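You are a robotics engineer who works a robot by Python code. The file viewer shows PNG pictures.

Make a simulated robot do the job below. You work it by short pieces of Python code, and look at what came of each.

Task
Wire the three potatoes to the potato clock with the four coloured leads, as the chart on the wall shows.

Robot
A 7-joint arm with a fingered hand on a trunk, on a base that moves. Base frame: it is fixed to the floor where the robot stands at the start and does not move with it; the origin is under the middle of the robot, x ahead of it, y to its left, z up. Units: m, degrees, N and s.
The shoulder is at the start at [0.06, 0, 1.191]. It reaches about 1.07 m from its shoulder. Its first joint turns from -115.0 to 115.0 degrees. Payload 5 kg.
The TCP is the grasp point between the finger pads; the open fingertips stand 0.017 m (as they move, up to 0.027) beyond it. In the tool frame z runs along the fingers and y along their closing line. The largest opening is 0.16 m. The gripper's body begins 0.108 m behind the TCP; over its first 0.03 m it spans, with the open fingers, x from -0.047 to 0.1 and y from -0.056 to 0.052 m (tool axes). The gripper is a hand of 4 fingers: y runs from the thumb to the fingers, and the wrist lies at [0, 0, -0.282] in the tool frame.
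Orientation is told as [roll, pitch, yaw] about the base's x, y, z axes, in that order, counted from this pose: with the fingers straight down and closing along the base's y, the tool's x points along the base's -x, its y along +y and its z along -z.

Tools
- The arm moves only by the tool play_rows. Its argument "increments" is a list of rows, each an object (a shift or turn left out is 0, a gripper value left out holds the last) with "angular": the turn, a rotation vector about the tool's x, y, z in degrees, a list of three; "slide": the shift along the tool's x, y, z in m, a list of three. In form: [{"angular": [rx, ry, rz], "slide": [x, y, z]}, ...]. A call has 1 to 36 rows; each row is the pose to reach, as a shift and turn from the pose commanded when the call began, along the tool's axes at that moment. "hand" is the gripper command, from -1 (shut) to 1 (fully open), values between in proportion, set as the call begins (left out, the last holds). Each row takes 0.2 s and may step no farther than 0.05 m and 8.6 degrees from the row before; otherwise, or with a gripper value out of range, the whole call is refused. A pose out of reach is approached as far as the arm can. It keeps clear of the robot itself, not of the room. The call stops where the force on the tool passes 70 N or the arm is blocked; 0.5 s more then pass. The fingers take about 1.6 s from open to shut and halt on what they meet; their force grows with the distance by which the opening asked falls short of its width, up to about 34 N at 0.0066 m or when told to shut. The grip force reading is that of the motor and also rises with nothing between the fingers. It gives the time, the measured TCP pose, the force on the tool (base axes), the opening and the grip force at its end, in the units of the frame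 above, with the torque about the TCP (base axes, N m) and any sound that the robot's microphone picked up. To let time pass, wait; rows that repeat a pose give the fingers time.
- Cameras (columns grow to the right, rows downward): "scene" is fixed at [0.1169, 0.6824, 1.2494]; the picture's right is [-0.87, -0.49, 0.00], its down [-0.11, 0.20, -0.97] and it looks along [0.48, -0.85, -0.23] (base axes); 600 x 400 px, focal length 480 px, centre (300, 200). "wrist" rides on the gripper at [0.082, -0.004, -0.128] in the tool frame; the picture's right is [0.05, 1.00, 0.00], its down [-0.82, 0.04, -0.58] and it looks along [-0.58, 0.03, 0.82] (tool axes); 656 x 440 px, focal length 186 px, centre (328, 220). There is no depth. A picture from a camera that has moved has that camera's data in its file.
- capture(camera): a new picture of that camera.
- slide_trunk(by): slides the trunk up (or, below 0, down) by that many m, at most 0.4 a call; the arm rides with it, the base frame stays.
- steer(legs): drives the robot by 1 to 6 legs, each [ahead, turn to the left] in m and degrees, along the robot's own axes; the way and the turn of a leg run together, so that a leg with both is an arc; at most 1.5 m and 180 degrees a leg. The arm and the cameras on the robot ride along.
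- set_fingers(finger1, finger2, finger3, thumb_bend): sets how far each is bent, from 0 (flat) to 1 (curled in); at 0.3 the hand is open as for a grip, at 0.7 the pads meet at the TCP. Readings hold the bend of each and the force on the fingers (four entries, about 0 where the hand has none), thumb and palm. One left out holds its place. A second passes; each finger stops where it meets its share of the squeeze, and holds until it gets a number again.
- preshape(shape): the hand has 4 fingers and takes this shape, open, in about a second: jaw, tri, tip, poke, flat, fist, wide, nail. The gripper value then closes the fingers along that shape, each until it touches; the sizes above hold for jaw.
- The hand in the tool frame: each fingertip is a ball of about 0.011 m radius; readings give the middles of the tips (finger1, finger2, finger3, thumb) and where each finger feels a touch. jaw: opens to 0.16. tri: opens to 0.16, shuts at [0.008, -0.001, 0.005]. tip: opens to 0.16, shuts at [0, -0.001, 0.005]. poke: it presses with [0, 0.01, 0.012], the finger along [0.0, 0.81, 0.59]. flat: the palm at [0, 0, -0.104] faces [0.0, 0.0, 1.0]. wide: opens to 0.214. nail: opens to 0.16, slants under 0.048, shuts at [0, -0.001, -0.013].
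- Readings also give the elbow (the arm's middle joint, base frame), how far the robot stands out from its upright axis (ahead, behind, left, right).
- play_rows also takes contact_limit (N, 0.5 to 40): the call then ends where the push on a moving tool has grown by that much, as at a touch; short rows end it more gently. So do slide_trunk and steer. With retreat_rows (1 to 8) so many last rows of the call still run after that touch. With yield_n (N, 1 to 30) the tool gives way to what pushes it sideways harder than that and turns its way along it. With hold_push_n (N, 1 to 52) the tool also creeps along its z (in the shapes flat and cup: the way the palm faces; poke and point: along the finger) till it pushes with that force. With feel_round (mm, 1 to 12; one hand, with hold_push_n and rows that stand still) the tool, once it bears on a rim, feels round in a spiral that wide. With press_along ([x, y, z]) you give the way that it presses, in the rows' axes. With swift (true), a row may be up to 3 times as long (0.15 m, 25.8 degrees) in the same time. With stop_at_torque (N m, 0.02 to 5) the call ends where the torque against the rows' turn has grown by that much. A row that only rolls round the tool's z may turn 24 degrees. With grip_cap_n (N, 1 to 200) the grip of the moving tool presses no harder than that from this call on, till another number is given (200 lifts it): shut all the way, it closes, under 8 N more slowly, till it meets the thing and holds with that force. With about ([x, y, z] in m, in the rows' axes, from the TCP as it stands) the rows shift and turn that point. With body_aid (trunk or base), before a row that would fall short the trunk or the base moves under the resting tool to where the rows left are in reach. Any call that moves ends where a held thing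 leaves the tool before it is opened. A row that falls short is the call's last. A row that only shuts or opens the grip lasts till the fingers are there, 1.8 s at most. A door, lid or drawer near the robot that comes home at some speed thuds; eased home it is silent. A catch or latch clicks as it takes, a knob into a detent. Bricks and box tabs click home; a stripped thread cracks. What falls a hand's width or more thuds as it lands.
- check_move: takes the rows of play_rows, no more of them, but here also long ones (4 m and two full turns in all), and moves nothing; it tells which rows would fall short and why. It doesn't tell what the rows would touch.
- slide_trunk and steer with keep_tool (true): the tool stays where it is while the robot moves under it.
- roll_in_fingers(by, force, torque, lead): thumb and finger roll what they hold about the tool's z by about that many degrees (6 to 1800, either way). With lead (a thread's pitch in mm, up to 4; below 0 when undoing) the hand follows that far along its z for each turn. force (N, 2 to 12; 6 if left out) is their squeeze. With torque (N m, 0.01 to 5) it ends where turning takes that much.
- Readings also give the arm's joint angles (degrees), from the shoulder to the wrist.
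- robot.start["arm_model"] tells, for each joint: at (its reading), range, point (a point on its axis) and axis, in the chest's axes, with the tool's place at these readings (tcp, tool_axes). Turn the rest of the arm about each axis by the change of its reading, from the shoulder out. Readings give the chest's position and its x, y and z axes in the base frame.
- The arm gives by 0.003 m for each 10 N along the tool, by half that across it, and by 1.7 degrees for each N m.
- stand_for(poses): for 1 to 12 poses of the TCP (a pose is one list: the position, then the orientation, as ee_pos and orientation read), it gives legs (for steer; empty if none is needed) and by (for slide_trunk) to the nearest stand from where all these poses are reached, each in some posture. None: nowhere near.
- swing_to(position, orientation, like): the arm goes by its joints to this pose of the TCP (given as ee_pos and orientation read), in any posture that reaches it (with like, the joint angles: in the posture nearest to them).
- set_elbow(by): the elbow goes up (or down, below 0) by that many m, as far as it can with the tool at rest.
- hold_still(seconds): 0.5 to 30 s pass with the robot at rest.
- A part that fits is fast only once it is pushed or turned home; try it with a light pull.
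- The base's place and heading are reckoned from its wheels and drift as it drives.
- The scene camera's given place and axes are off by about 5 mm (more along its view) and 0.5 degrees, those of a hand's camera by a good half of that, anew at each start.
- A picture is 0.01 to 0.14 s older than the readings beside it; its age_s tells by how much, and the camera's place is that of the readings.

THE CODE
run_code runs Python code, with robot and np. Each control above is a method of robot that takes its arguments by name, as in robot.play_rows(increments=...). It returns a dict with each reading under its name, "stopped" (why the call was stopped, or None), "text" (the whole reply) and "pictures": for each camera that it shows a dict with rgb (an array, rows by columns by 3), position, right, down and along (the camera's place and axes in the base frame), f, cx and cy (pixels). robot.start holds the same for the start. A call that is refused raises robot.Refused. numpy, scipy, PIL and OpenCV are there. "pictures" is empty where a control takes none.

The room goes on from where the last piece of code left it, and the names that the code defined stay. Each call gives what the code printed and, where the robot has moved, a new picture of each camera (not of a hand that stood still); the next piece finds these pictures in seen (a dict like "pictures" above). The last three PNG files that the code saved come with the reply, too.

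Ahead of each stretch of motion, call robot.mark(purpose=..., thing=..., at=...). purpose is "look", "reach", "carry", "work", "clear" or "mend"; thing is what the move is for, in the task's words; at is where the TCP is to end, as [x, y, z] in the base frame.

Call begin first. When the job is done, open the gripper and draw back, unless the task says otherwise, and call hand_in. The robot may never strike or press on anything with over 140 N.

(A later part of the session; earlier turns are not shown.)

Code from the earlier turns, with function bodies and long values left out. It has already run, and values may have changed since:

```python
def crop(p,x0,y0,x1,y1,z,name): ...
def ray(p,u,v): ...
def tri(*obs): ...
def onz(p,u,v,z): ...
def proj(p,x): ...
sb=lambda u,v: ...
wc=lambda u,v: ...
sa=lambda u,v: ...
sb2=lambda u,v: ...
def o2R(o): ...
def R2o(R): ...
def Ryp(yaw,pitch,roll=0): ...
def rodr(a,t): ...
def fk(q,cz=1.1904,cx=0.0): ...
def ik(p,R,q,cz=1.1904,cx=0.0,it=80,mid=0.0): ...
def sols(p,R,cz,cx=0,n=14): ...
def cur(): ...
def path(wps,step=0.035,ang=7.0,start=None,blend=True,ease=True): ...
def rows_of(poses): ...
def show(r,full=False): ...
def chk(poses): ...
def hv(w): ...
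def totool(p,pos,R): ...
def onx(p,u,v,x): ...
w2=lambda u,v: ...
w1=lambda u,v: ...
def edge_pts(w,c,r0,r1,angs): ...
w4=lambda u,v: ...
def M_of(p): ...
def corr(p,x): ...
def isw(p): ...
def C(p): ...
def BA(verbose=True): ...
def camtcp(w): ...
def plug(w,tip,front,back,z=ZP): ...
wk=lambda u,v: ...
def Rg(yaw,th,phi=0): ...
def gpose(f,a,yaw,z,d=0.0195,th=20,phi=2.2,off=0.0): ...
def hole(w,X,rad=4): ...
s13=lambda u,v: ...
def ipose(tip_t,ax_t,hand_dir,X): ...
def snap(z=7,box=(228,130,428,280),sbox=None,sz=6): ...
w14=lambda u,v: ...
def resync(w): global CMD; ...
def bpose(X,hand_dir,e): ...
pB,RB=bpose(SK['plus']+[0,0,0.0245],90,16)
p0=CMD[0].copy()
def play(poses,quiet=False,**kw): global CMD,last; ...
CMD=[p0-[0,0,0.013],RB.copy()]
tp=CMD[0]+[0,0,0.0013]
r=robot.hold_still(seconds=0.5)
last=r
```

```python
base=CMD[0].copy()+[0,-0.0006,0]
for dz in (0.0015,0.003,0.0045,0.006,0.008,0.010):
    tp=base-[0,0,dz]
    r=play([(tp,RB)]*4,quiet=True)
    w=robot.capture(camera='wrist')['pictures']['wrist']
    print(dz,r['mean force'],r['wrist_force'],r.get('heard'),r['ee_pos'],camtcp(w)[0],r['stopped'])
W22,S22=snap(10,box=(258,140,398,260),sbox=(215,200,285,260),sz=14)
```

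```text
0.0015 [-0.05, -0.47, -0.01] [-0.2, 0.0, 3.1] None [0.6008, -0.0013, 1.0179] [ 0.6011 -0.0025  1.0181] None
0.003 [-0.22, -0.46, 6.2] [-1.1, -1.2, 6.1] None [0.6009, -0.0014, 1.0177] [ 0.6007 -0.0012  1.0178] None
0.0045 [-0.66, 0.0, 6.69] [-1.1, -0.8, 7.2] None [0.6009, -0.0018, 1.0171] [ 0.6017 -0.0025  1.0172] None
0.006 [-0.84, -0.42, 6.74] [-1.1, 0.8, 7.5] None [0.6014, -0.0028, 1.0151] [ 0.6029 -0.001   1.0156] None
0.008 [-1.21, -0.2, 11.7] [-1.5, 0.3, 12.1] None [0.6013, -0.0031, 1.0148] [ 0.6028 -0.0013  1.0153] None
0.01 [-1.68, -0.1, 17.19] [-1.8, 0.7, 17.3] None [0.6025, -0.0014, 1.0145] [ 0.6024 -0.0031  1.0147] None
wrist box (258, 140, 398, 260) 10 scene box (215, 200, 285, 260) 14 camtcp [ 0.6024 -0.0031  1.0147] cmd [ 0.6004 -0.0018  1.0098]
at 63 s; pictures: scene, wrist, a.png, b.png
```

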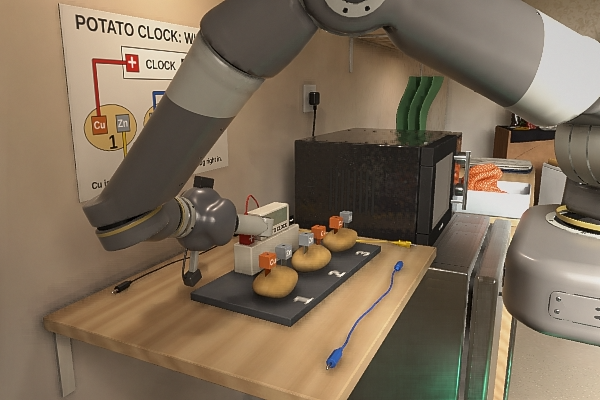

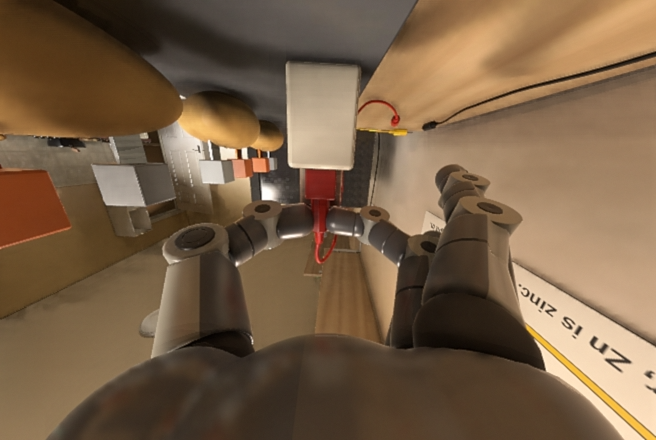

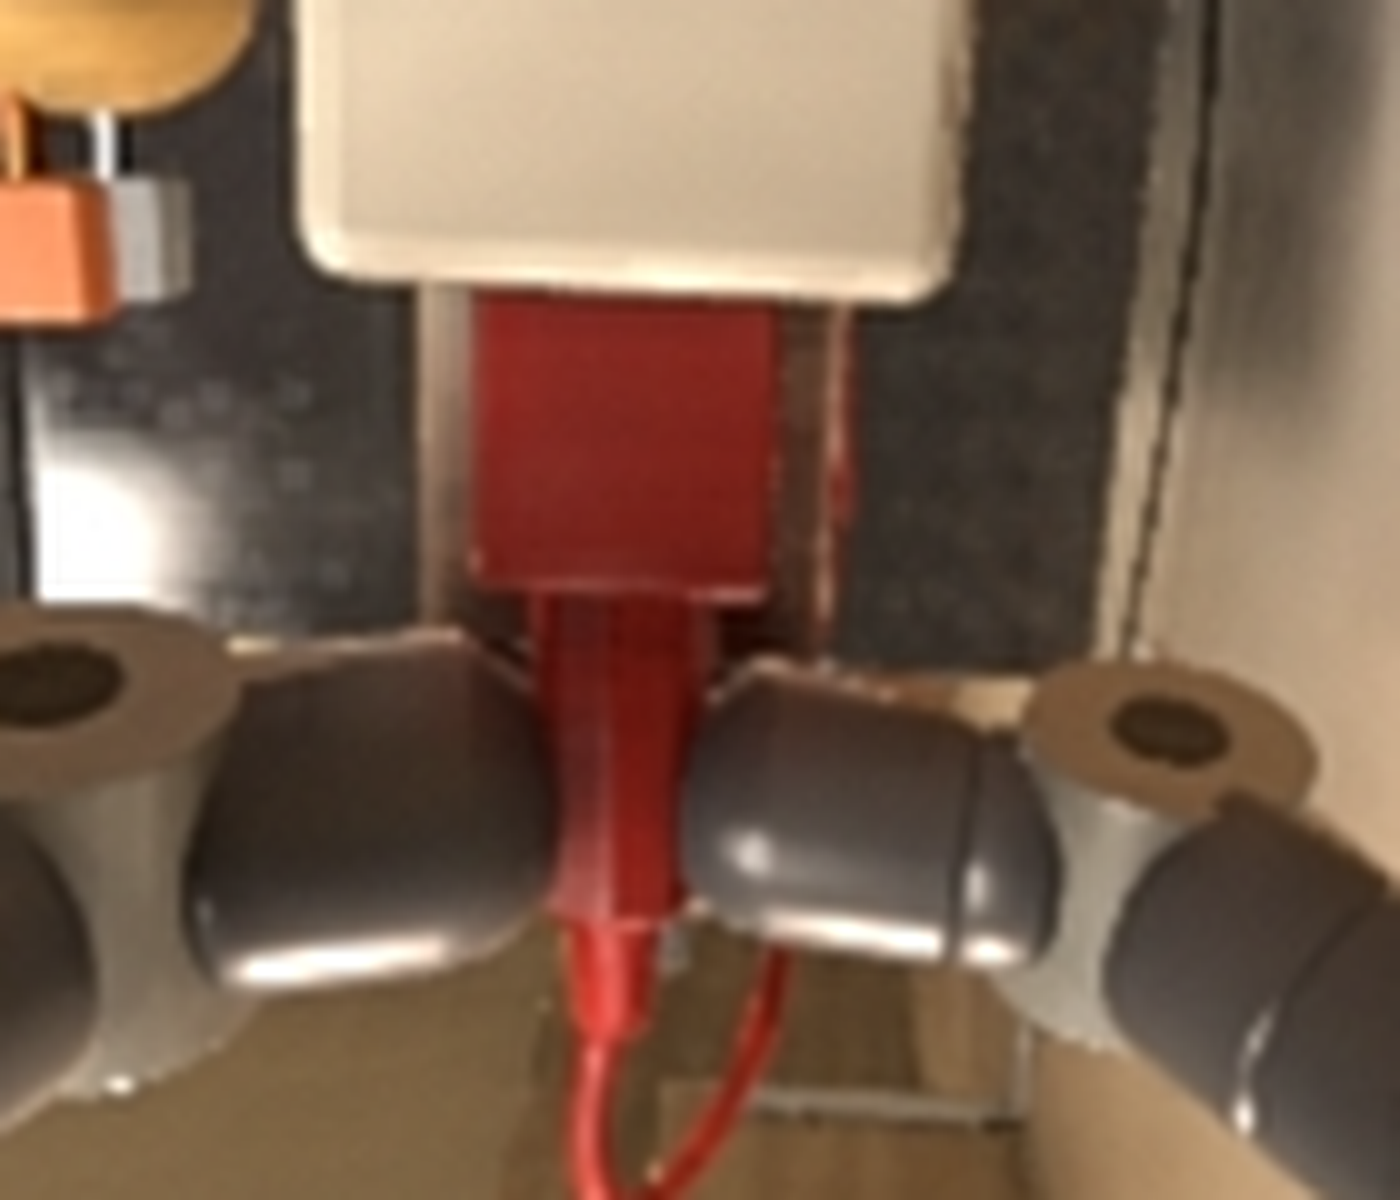

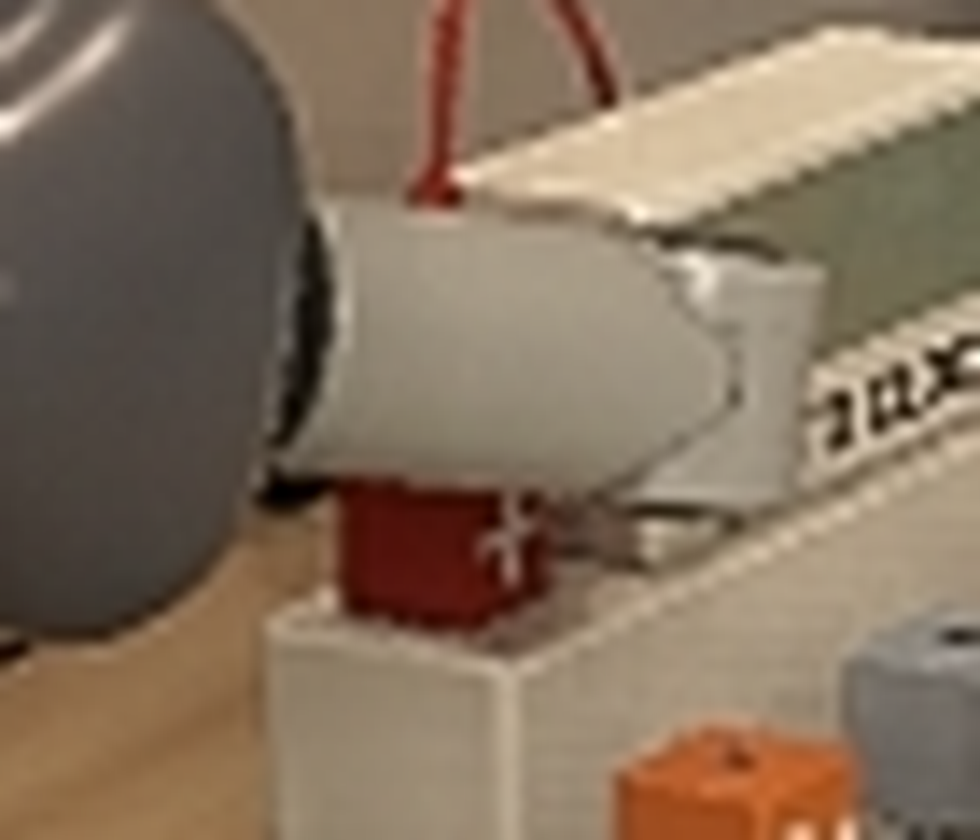

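```python
robot.mark(purpose="work",thing="red lead's plug in the plus socket",at=[0.6,-0.002,1.033])
b=CMD[0].copy()
def step(z,n=3,dx=0,dy=0):
    r=play([(np.array([b[0]+dx,b[1]+dy,z]),RB)]*n,quiet=True)
    w=robot.capture(camera='wrist')['pictures']['wrist']
    print(round(z,4),r.get('mean force'),r['wrist_force'],r.get('heard'),round(camtcp(w)[0][2],4),r['stopped'],r['finger forces']);return r
for z in (1.0155,1.0175,1.0195,1.0215,1.0235,1.0255):
    r=step(z)
    if r['wrist_force'][2]<-4.5: break
W23,S23=snap(10,box=(258,140,398,260),sbox=(215,200,285,260),sz=14)
```

```text
1.0155 [-0.04, -0.93, 3.95] [-0.2, -0.6, 3.1] None 1.0159 None [0.0, 31.6, 0.0, 0.1, 32.1, 0.1]
1.0175 [-1.05, -1.96, 0.14] [-1.1, -1.3, 0.1] None 1.0176 None [0.0, 31.1, 0.0, 0.0, 31.7, 0.0]
1.0195 [-0.64, -0.55, -1.19] [-1.0, -0.1, -1.1] None 1.017 None [0.0, 31.0, 0.1, 0.0, 31.9, 0.0]
1.0215 [-2.98, -0.6, -1.51] [-2.2, -0.7, -2.1] None 1.0187 None [0.0, 30.5, 0.1, 0.0, 33.0, 0.1]
1.0235 [-1.09, -0.18, -0.94] [-1.4, 0.3, -2.2] None 1.0237 None [0.1, 30.9, 0.0, 0.1, 32.2, 0.0]
1.0255 [-1.11, -0.13, -2.74] [-0.9, -0.5, -2.5] None 1.0234 None [0.0, 31.1, 0.0, 0.0, 32.0, 0.1]
wrist box (258, 140, 398, 260) 10 scene box (215, 200, 285, 260) 14 camtcp [ 0.6022 -0.0017  1.0234] cmd [ 0.6004 -0.0018  1.0255]
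at 67 s; pictures: scene, wrist, a.png, b.png
```

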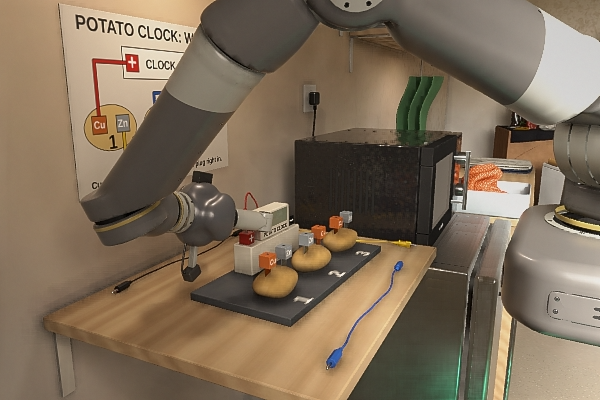

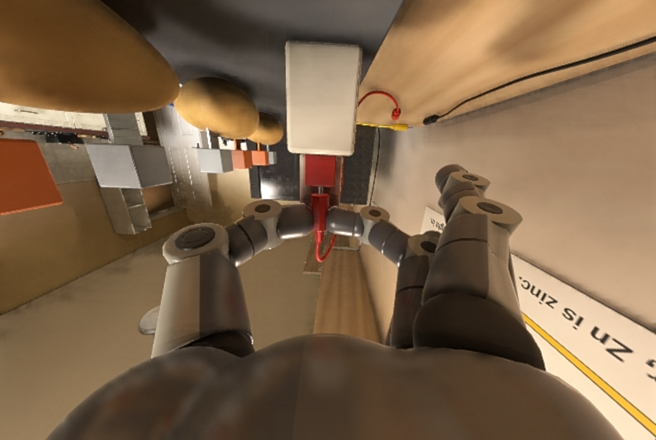

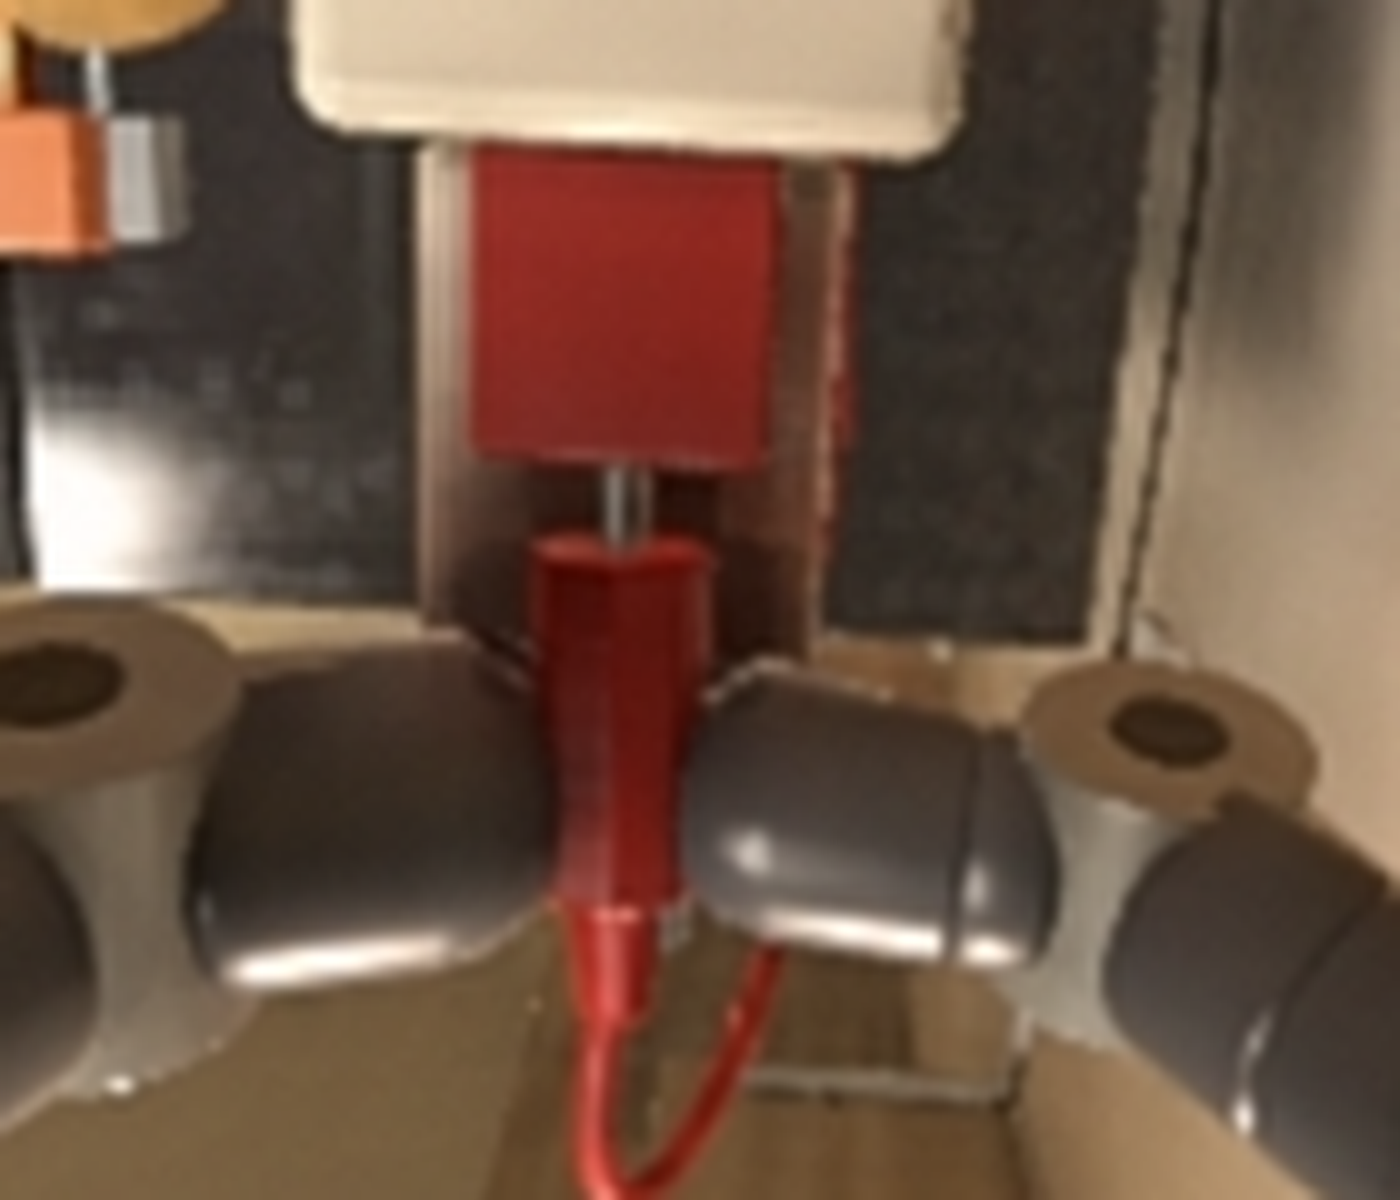

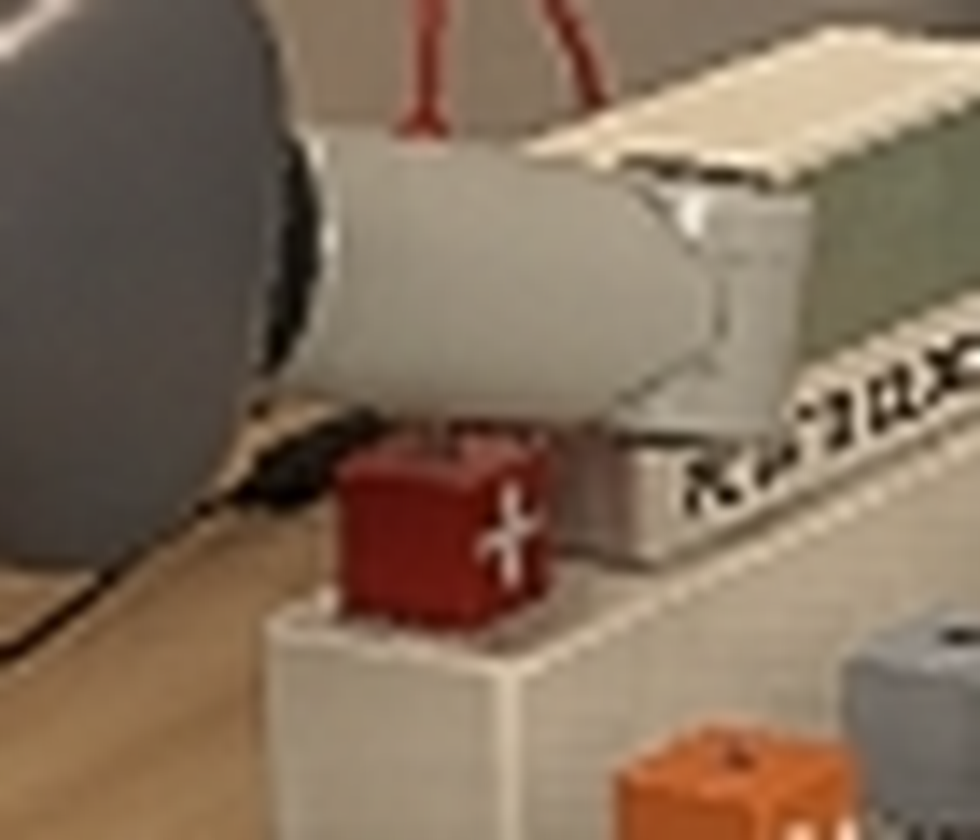

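```python
r=play(path([(np.array([b[0]-0.0005,b[1],1.0345]),RB)],step=0.003,ease=False))
W24,S24=snap(10,box=(258,140,398,260),sbox=(215,200,285,260),sz=14)
```

```text
stopped: None
clock 68.3; ee_pos [0.6005, -0.0004, 1.0334]; orientation [0.3, -73.9, -90.1]; wrist_force [1.2, 0.2, 0.7]; moment [0.02, 0.0, 0.0]; gripper_width 0.0055; grasp_force 34.3; bend [0.27, 0.75, 0.19, 0.58]; finger forces [0.1, 31.5, 0.1, 0.0, 31.5, 0.0]; fingertips [[0.0298, 0.0949, 0.0046], [-0.0003, 0.0106, -0.0129], [-0.0292, 0.1024, 0.0019], [0.0001, -0.0181, -0.0151]]; joint angles [-49.5, 57.9, -33.0, 89.8, -66.4, 93.2, 16.1]
   touch [None, [-0.0005, 0.0042, -0.0136], None, [0.0002, -0.0091, -0.0139]]
   joints allow a turn about the tool's z of [200.0, -190.0]
   heard pop
wrist box (258, 140, 398, 260) 10 scene box (215, 200, 285, 260) 14 camtcp [ 0.6009 -0.0022  1.0335] cmd [ 0.5999 -0.0018  1.0345]
at 68 s; pictures: scene, wrist, a.png, b.png
```

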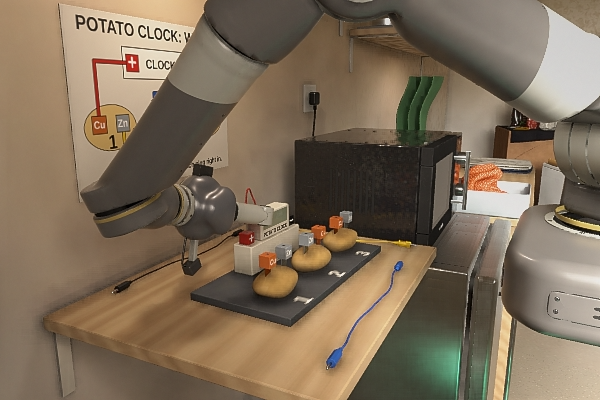

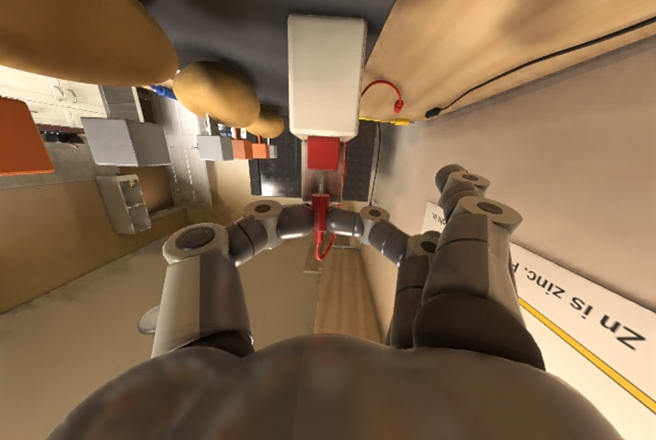

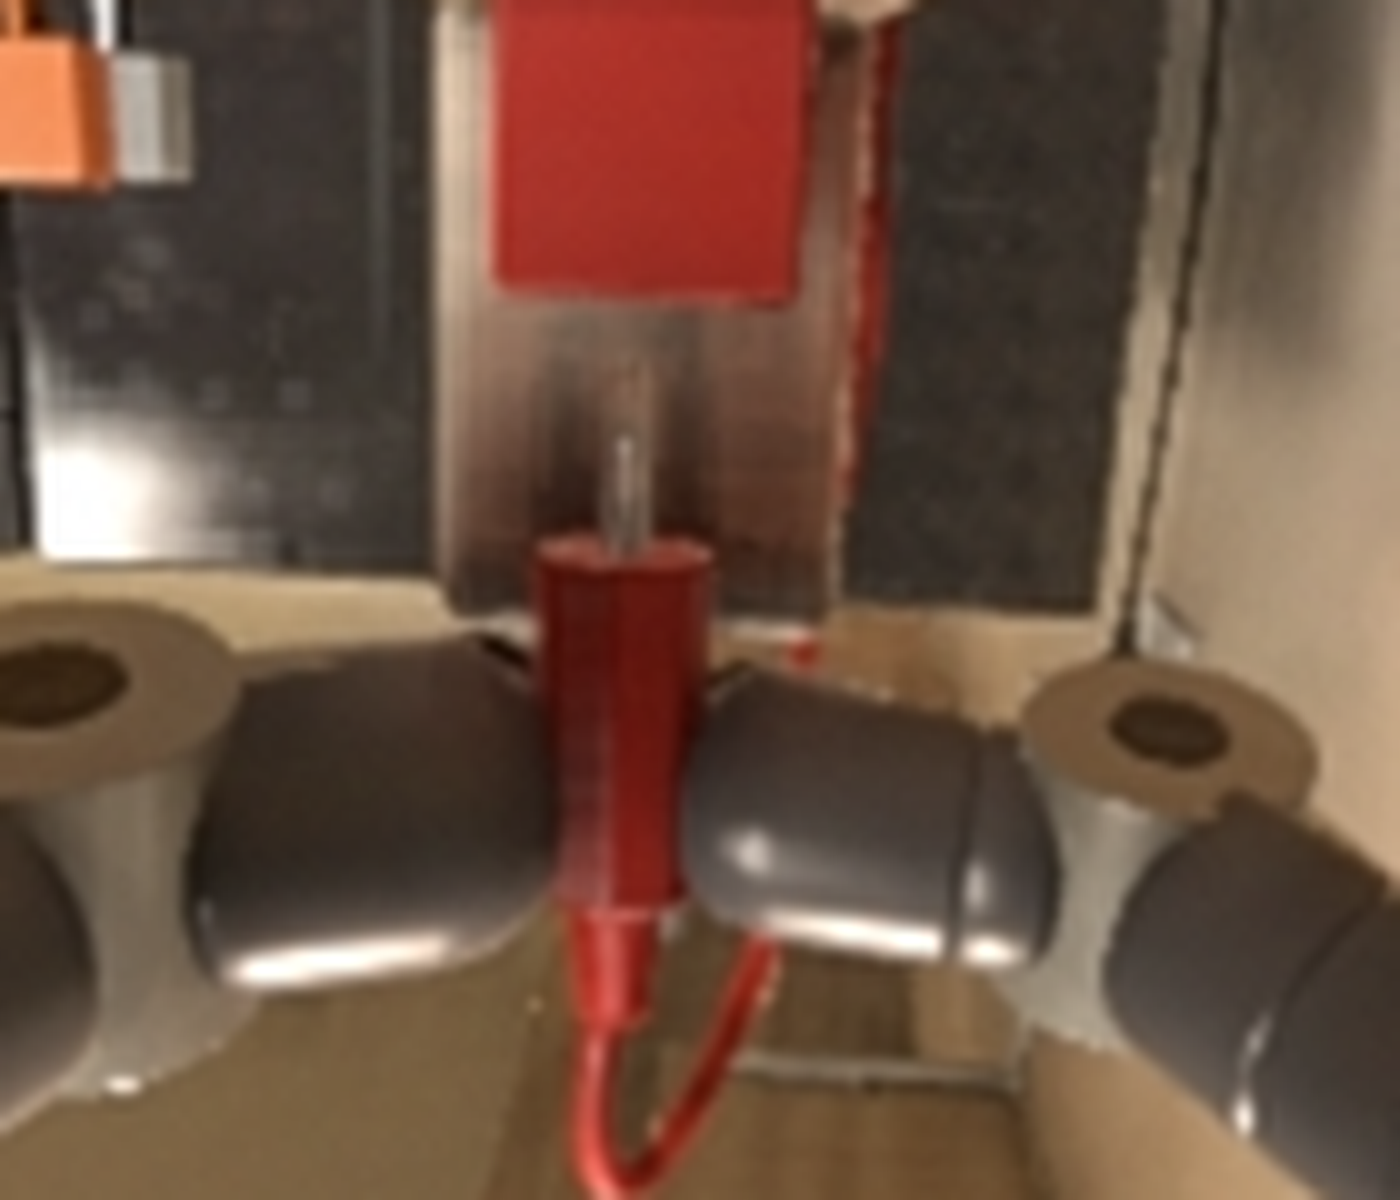

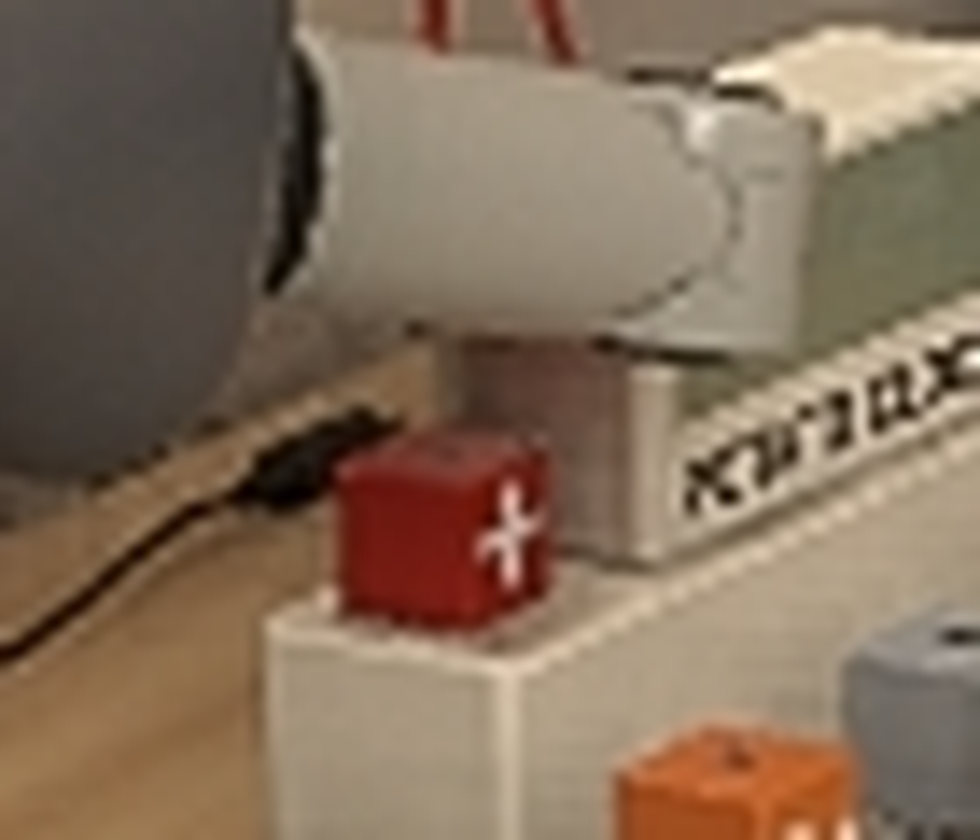

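```python
robot.mark(purpose="work",thing="red lead into the clock's plus socket",at=[0.6,-0.002,1.015])
r=play(path([(np.array([b[0]+0.0001,b[1],1.0245]),RB)],step=0.002,ease=False),contact_limit=5,quiet=True);print(r['stopped'],r['wrist_force'],r.get('heard'))
if not r['stopped']:
    for z in (1.0215,1.0185,1.0155,1.012,1.008):
        r=step(z,3)
W25,S25=snap(10,box=(258,140,398,260),sbox=(215,200,285,260),sz=14)
```

```text
None [0.1, -1.5, 3.0] None
1.0215 [0.76, -1.26, 4.95] [0.4, -1.5, 5.3] None 1.0203 None [0.0, 31.7, 0.1, 0.0, 31.2, 0.1]
1.0185 [0.89, -0.62, 8.03] [0.1, -1.2, 8.9] None 1.0195 None [0.0, 31.3, 0.1, 0.0, 30.9, 0.0]
1.0155 [-1.31, -1.1, 7.6] [-0.2, -0.7, 7.7] snap 1.0169 None [0.0, 30.4, 0.1, 0.0, 31.7, 0.1]
1.012 [-0.71, -0.92, 13.73] [-1.0, -1.2, 14.9] None 1.0161 None [0.0, 30.9, 0.0, 0.0, 31.8, 0.1]
1.008 [-0.35, -1.79, 23.81] [-0.6, -1.7, 23.3] None 1.0154 None [0.1, 31.4, 0.1, 0.0, 31.6, 0.0]
wrist box (258, 140, 398, 260) 10 scene box (215, 200, 285, 260) 14 camtcp [ 0.6016 -0.0034  1.0154] cmd [ 0.6004 -0.0018  1.008 ]
at 73 s; pictures: scene, wrist, a.png, b.png
```

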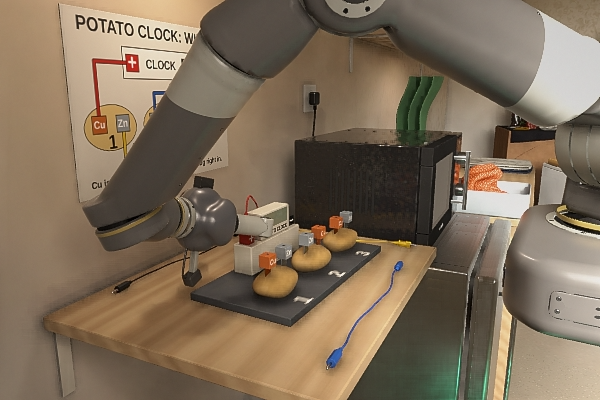

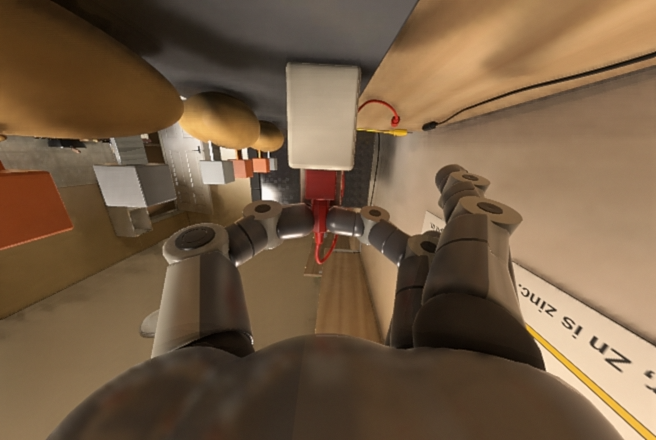

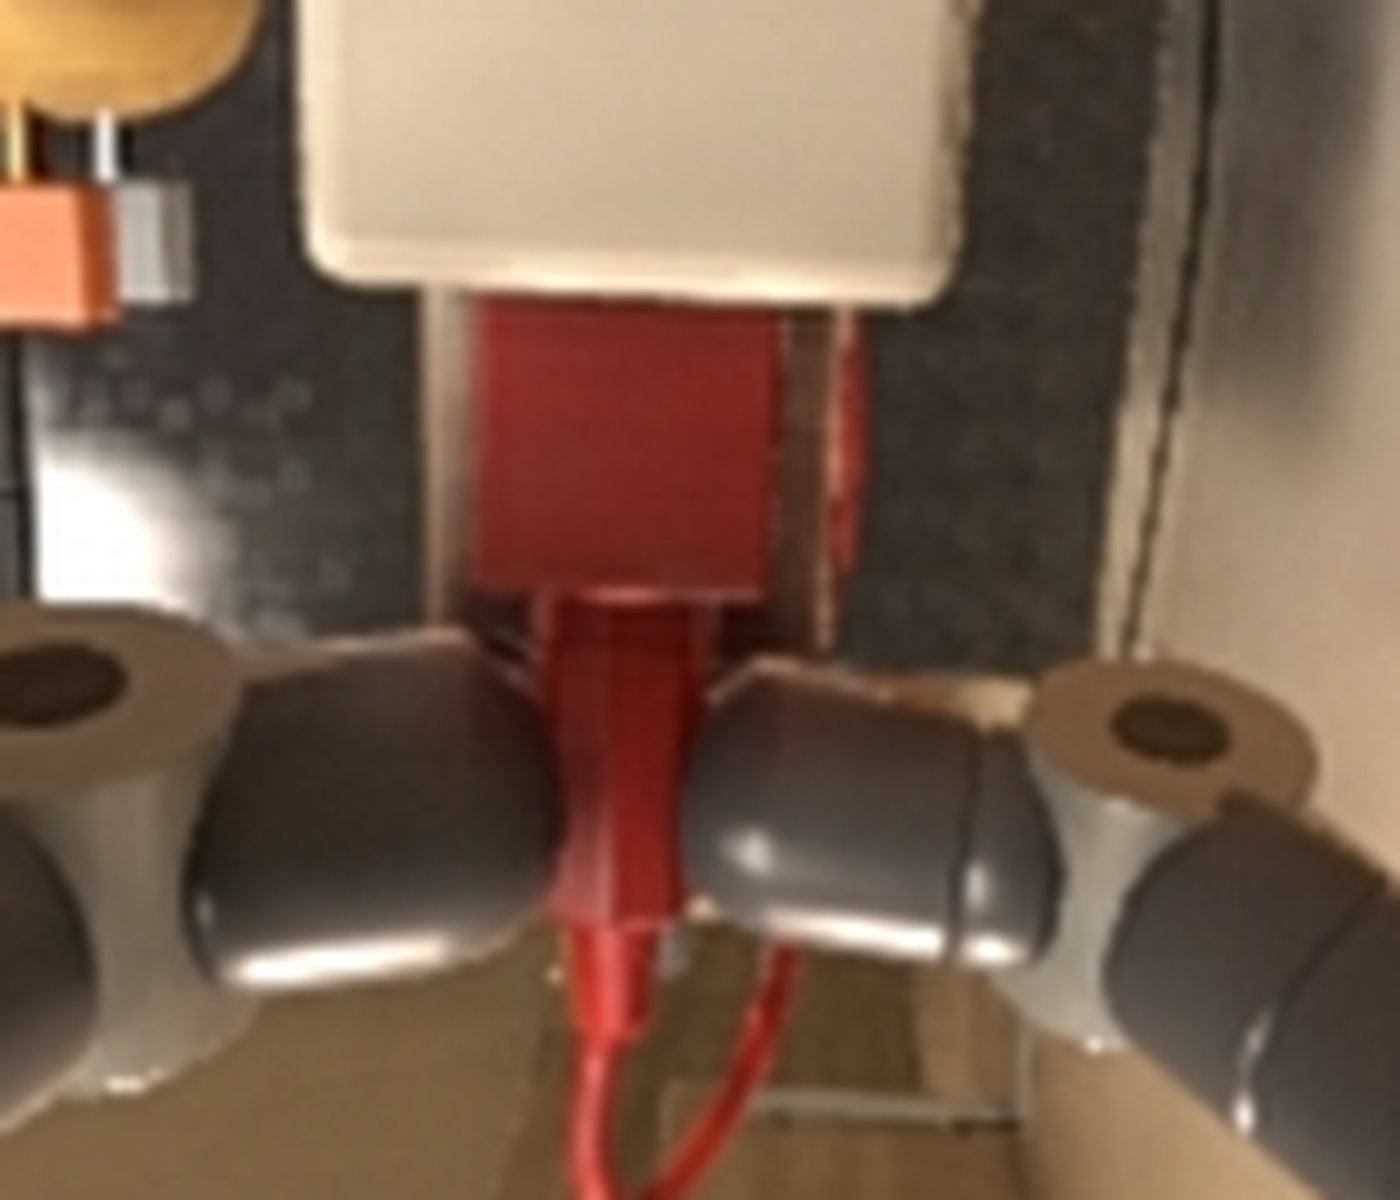

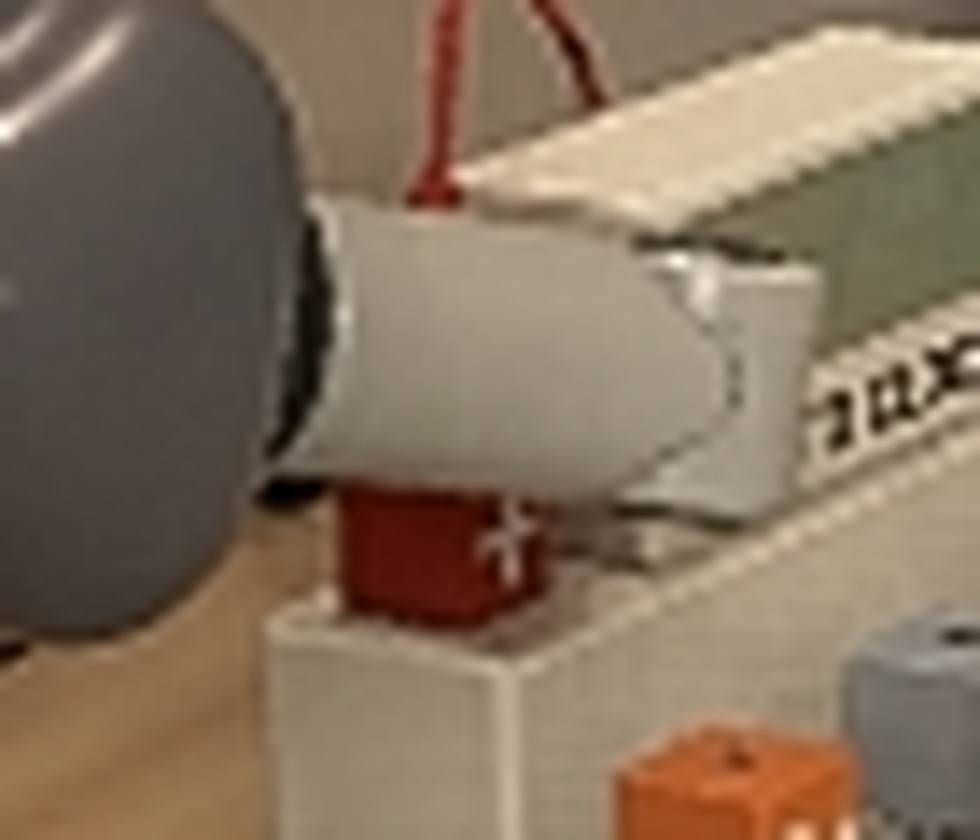

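```python
def gap(w):
    a=w['rgb'].astype(float);col=a[180:245,307:311].mean(1);return col
for z in (1.0165,1.0178,1.019):
    r=step(z,5)
W26,S26=snap(10,box=(258,140,398,260),sbox=(215,200,285,260),sz=14)
```

```text
1.0165 [-0.52, -2.55, 0.69] [-0.2, -2.1, 0.3] None 1.0164 None [0.0, 29.6, 0.1, 0.0, 29.9, 0.1]
1.0178 [0.89, -2.14, -3.05] [1.7, -1.6, -2.5] None 1.0166 None [0.0, 29.9, 0.0, 0.0, 29.0, 0.0]
1.019 [0.12, -0.72, -6.99] [-0.3, -1.1, -8.0] None 1.0158 None [0.0, 29.5, 0.0, 0.0, 29.3, 0.1]
wrist box (258, 140, 398, 260) 10 scene box (215, 200, 285, 260) 14 camtcp [ 0.6013 -0.002   1.0158] cmd [ 0.6004 -0.0018  1.019 ]
at 77 s; pictures: scene, wrist, a.png, b.png
```

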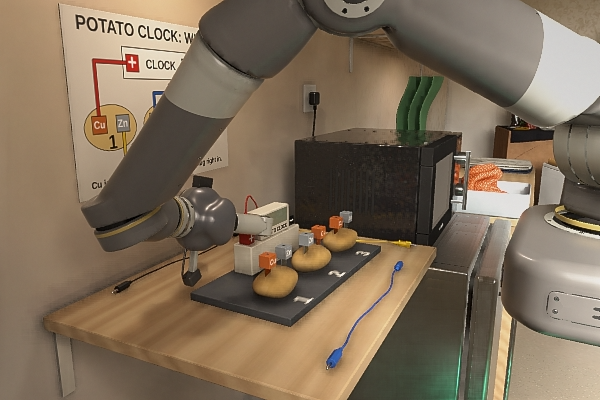

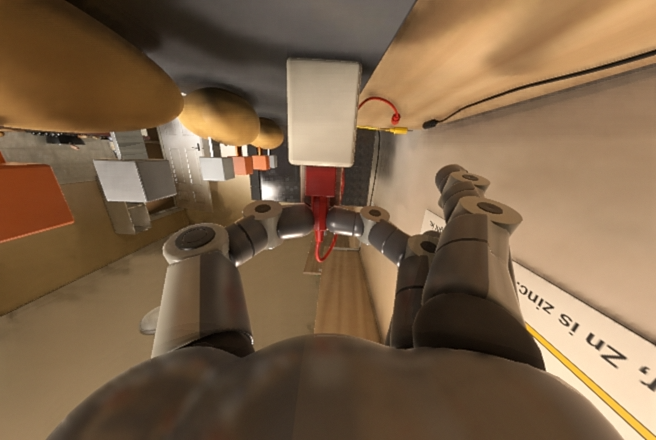

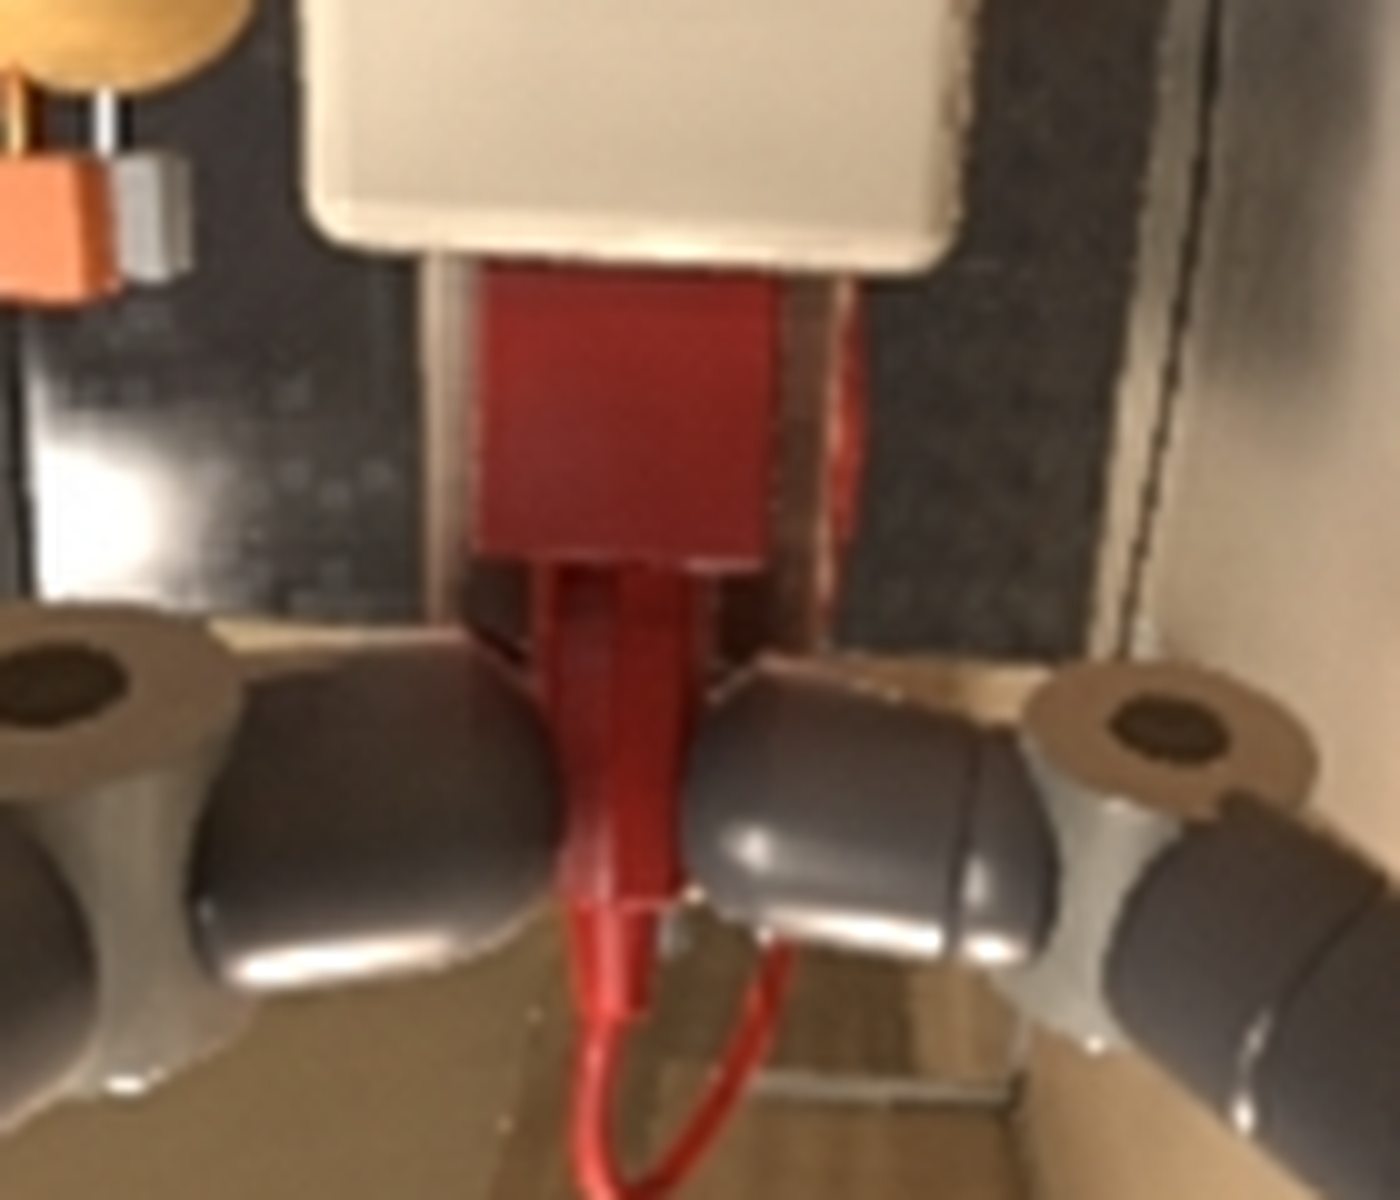

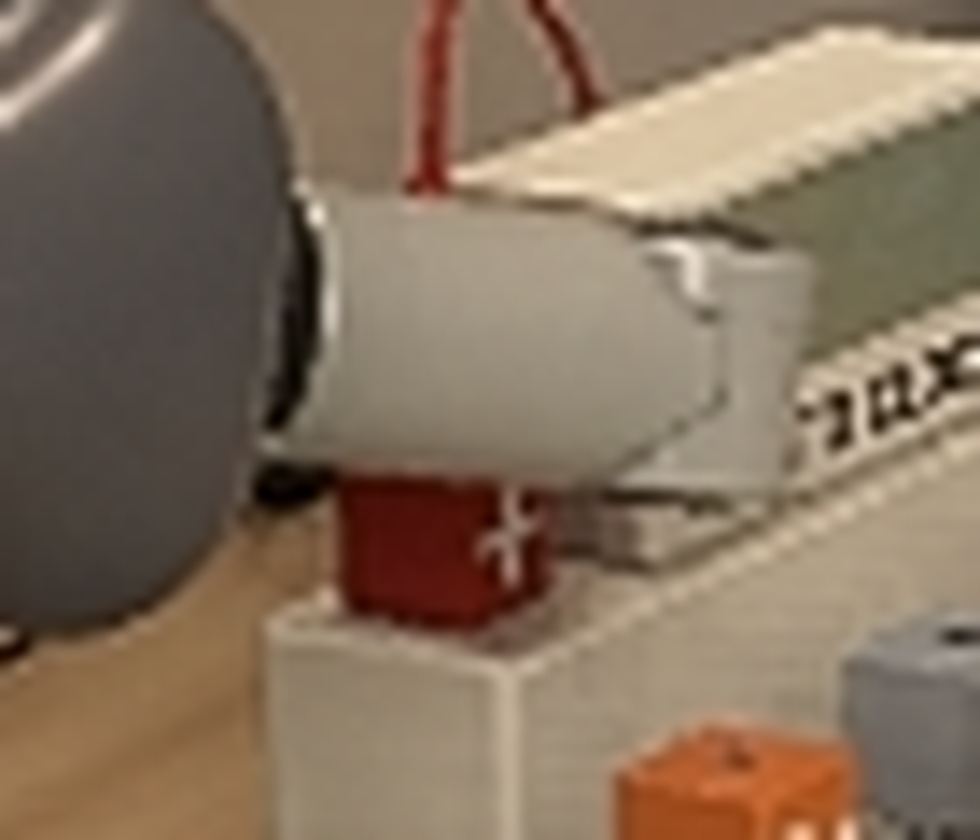

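```python
r=play([(np.array([b[0],b[1]-0.0004,z]),RB) for z in (1.015,1.0115,1.0115,1.016)],quiet=True);print(r['wrist_force'],r.get('heard'))
robot.mark(purpose="clear",thing="red lead's plug in the plus socket",at=[0.61,0.05,1.05])
r=play([tuple(CMD)],hand=hv(0.028),quiet=True);print(r['gripper_width'],r['wrist_force'])
r=play(path([(CMD[0]+[0,0.03,0.006],RB),(CMD[0]+[0.005,0.05,0.035],Rg(-90,-62))],step=0.015))
W27,S27=snap(7,box=(228,90,428,260),sbox=(200,170,300,270),sz=10)
```

```text
[-0.3, -0.8, 1.8] None
0.0286 [0.1, 0.3, -0.2]
stopped: None
clock 80.8; ee_pos [0.6052, 0.0501, 1.0491]; orientation [0.7, -62.0, -90.7]; wrist_force [0.1, 0.0, 0.3]; moment [0.0, -0.02, 0.02]; gripper_width 0.0286; grasp_force 0.0; bend [0.01, 0.68, 0.02, 0.53]; finger forces [0.0, 0.1, 0.0, 0.0, 0.0, 0.0]; fingertips [[0.0304, 0.1253, -0.0147], [0.0007, 0.0235, -0.0125], [-0.0297, 0.124, -0.0155], [-0.0002, -0.0274, -0.0135]]; joint angles [-48.9, 51.2, -29.9, 86.7, -60.8, 93.8, 11.2]
   joints allow a turn about the tool's z of [220.0, -180.0]
wrist box (228, 90, 428, 260) 7 scene box (200, 170, 300, 270) 10 camtcp [0.6064 0.0493 1.0497] cmd [0.6054 0.0478 1.051 ]
at 81 s; pictures: scene, wrist, a.png, b.png
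```

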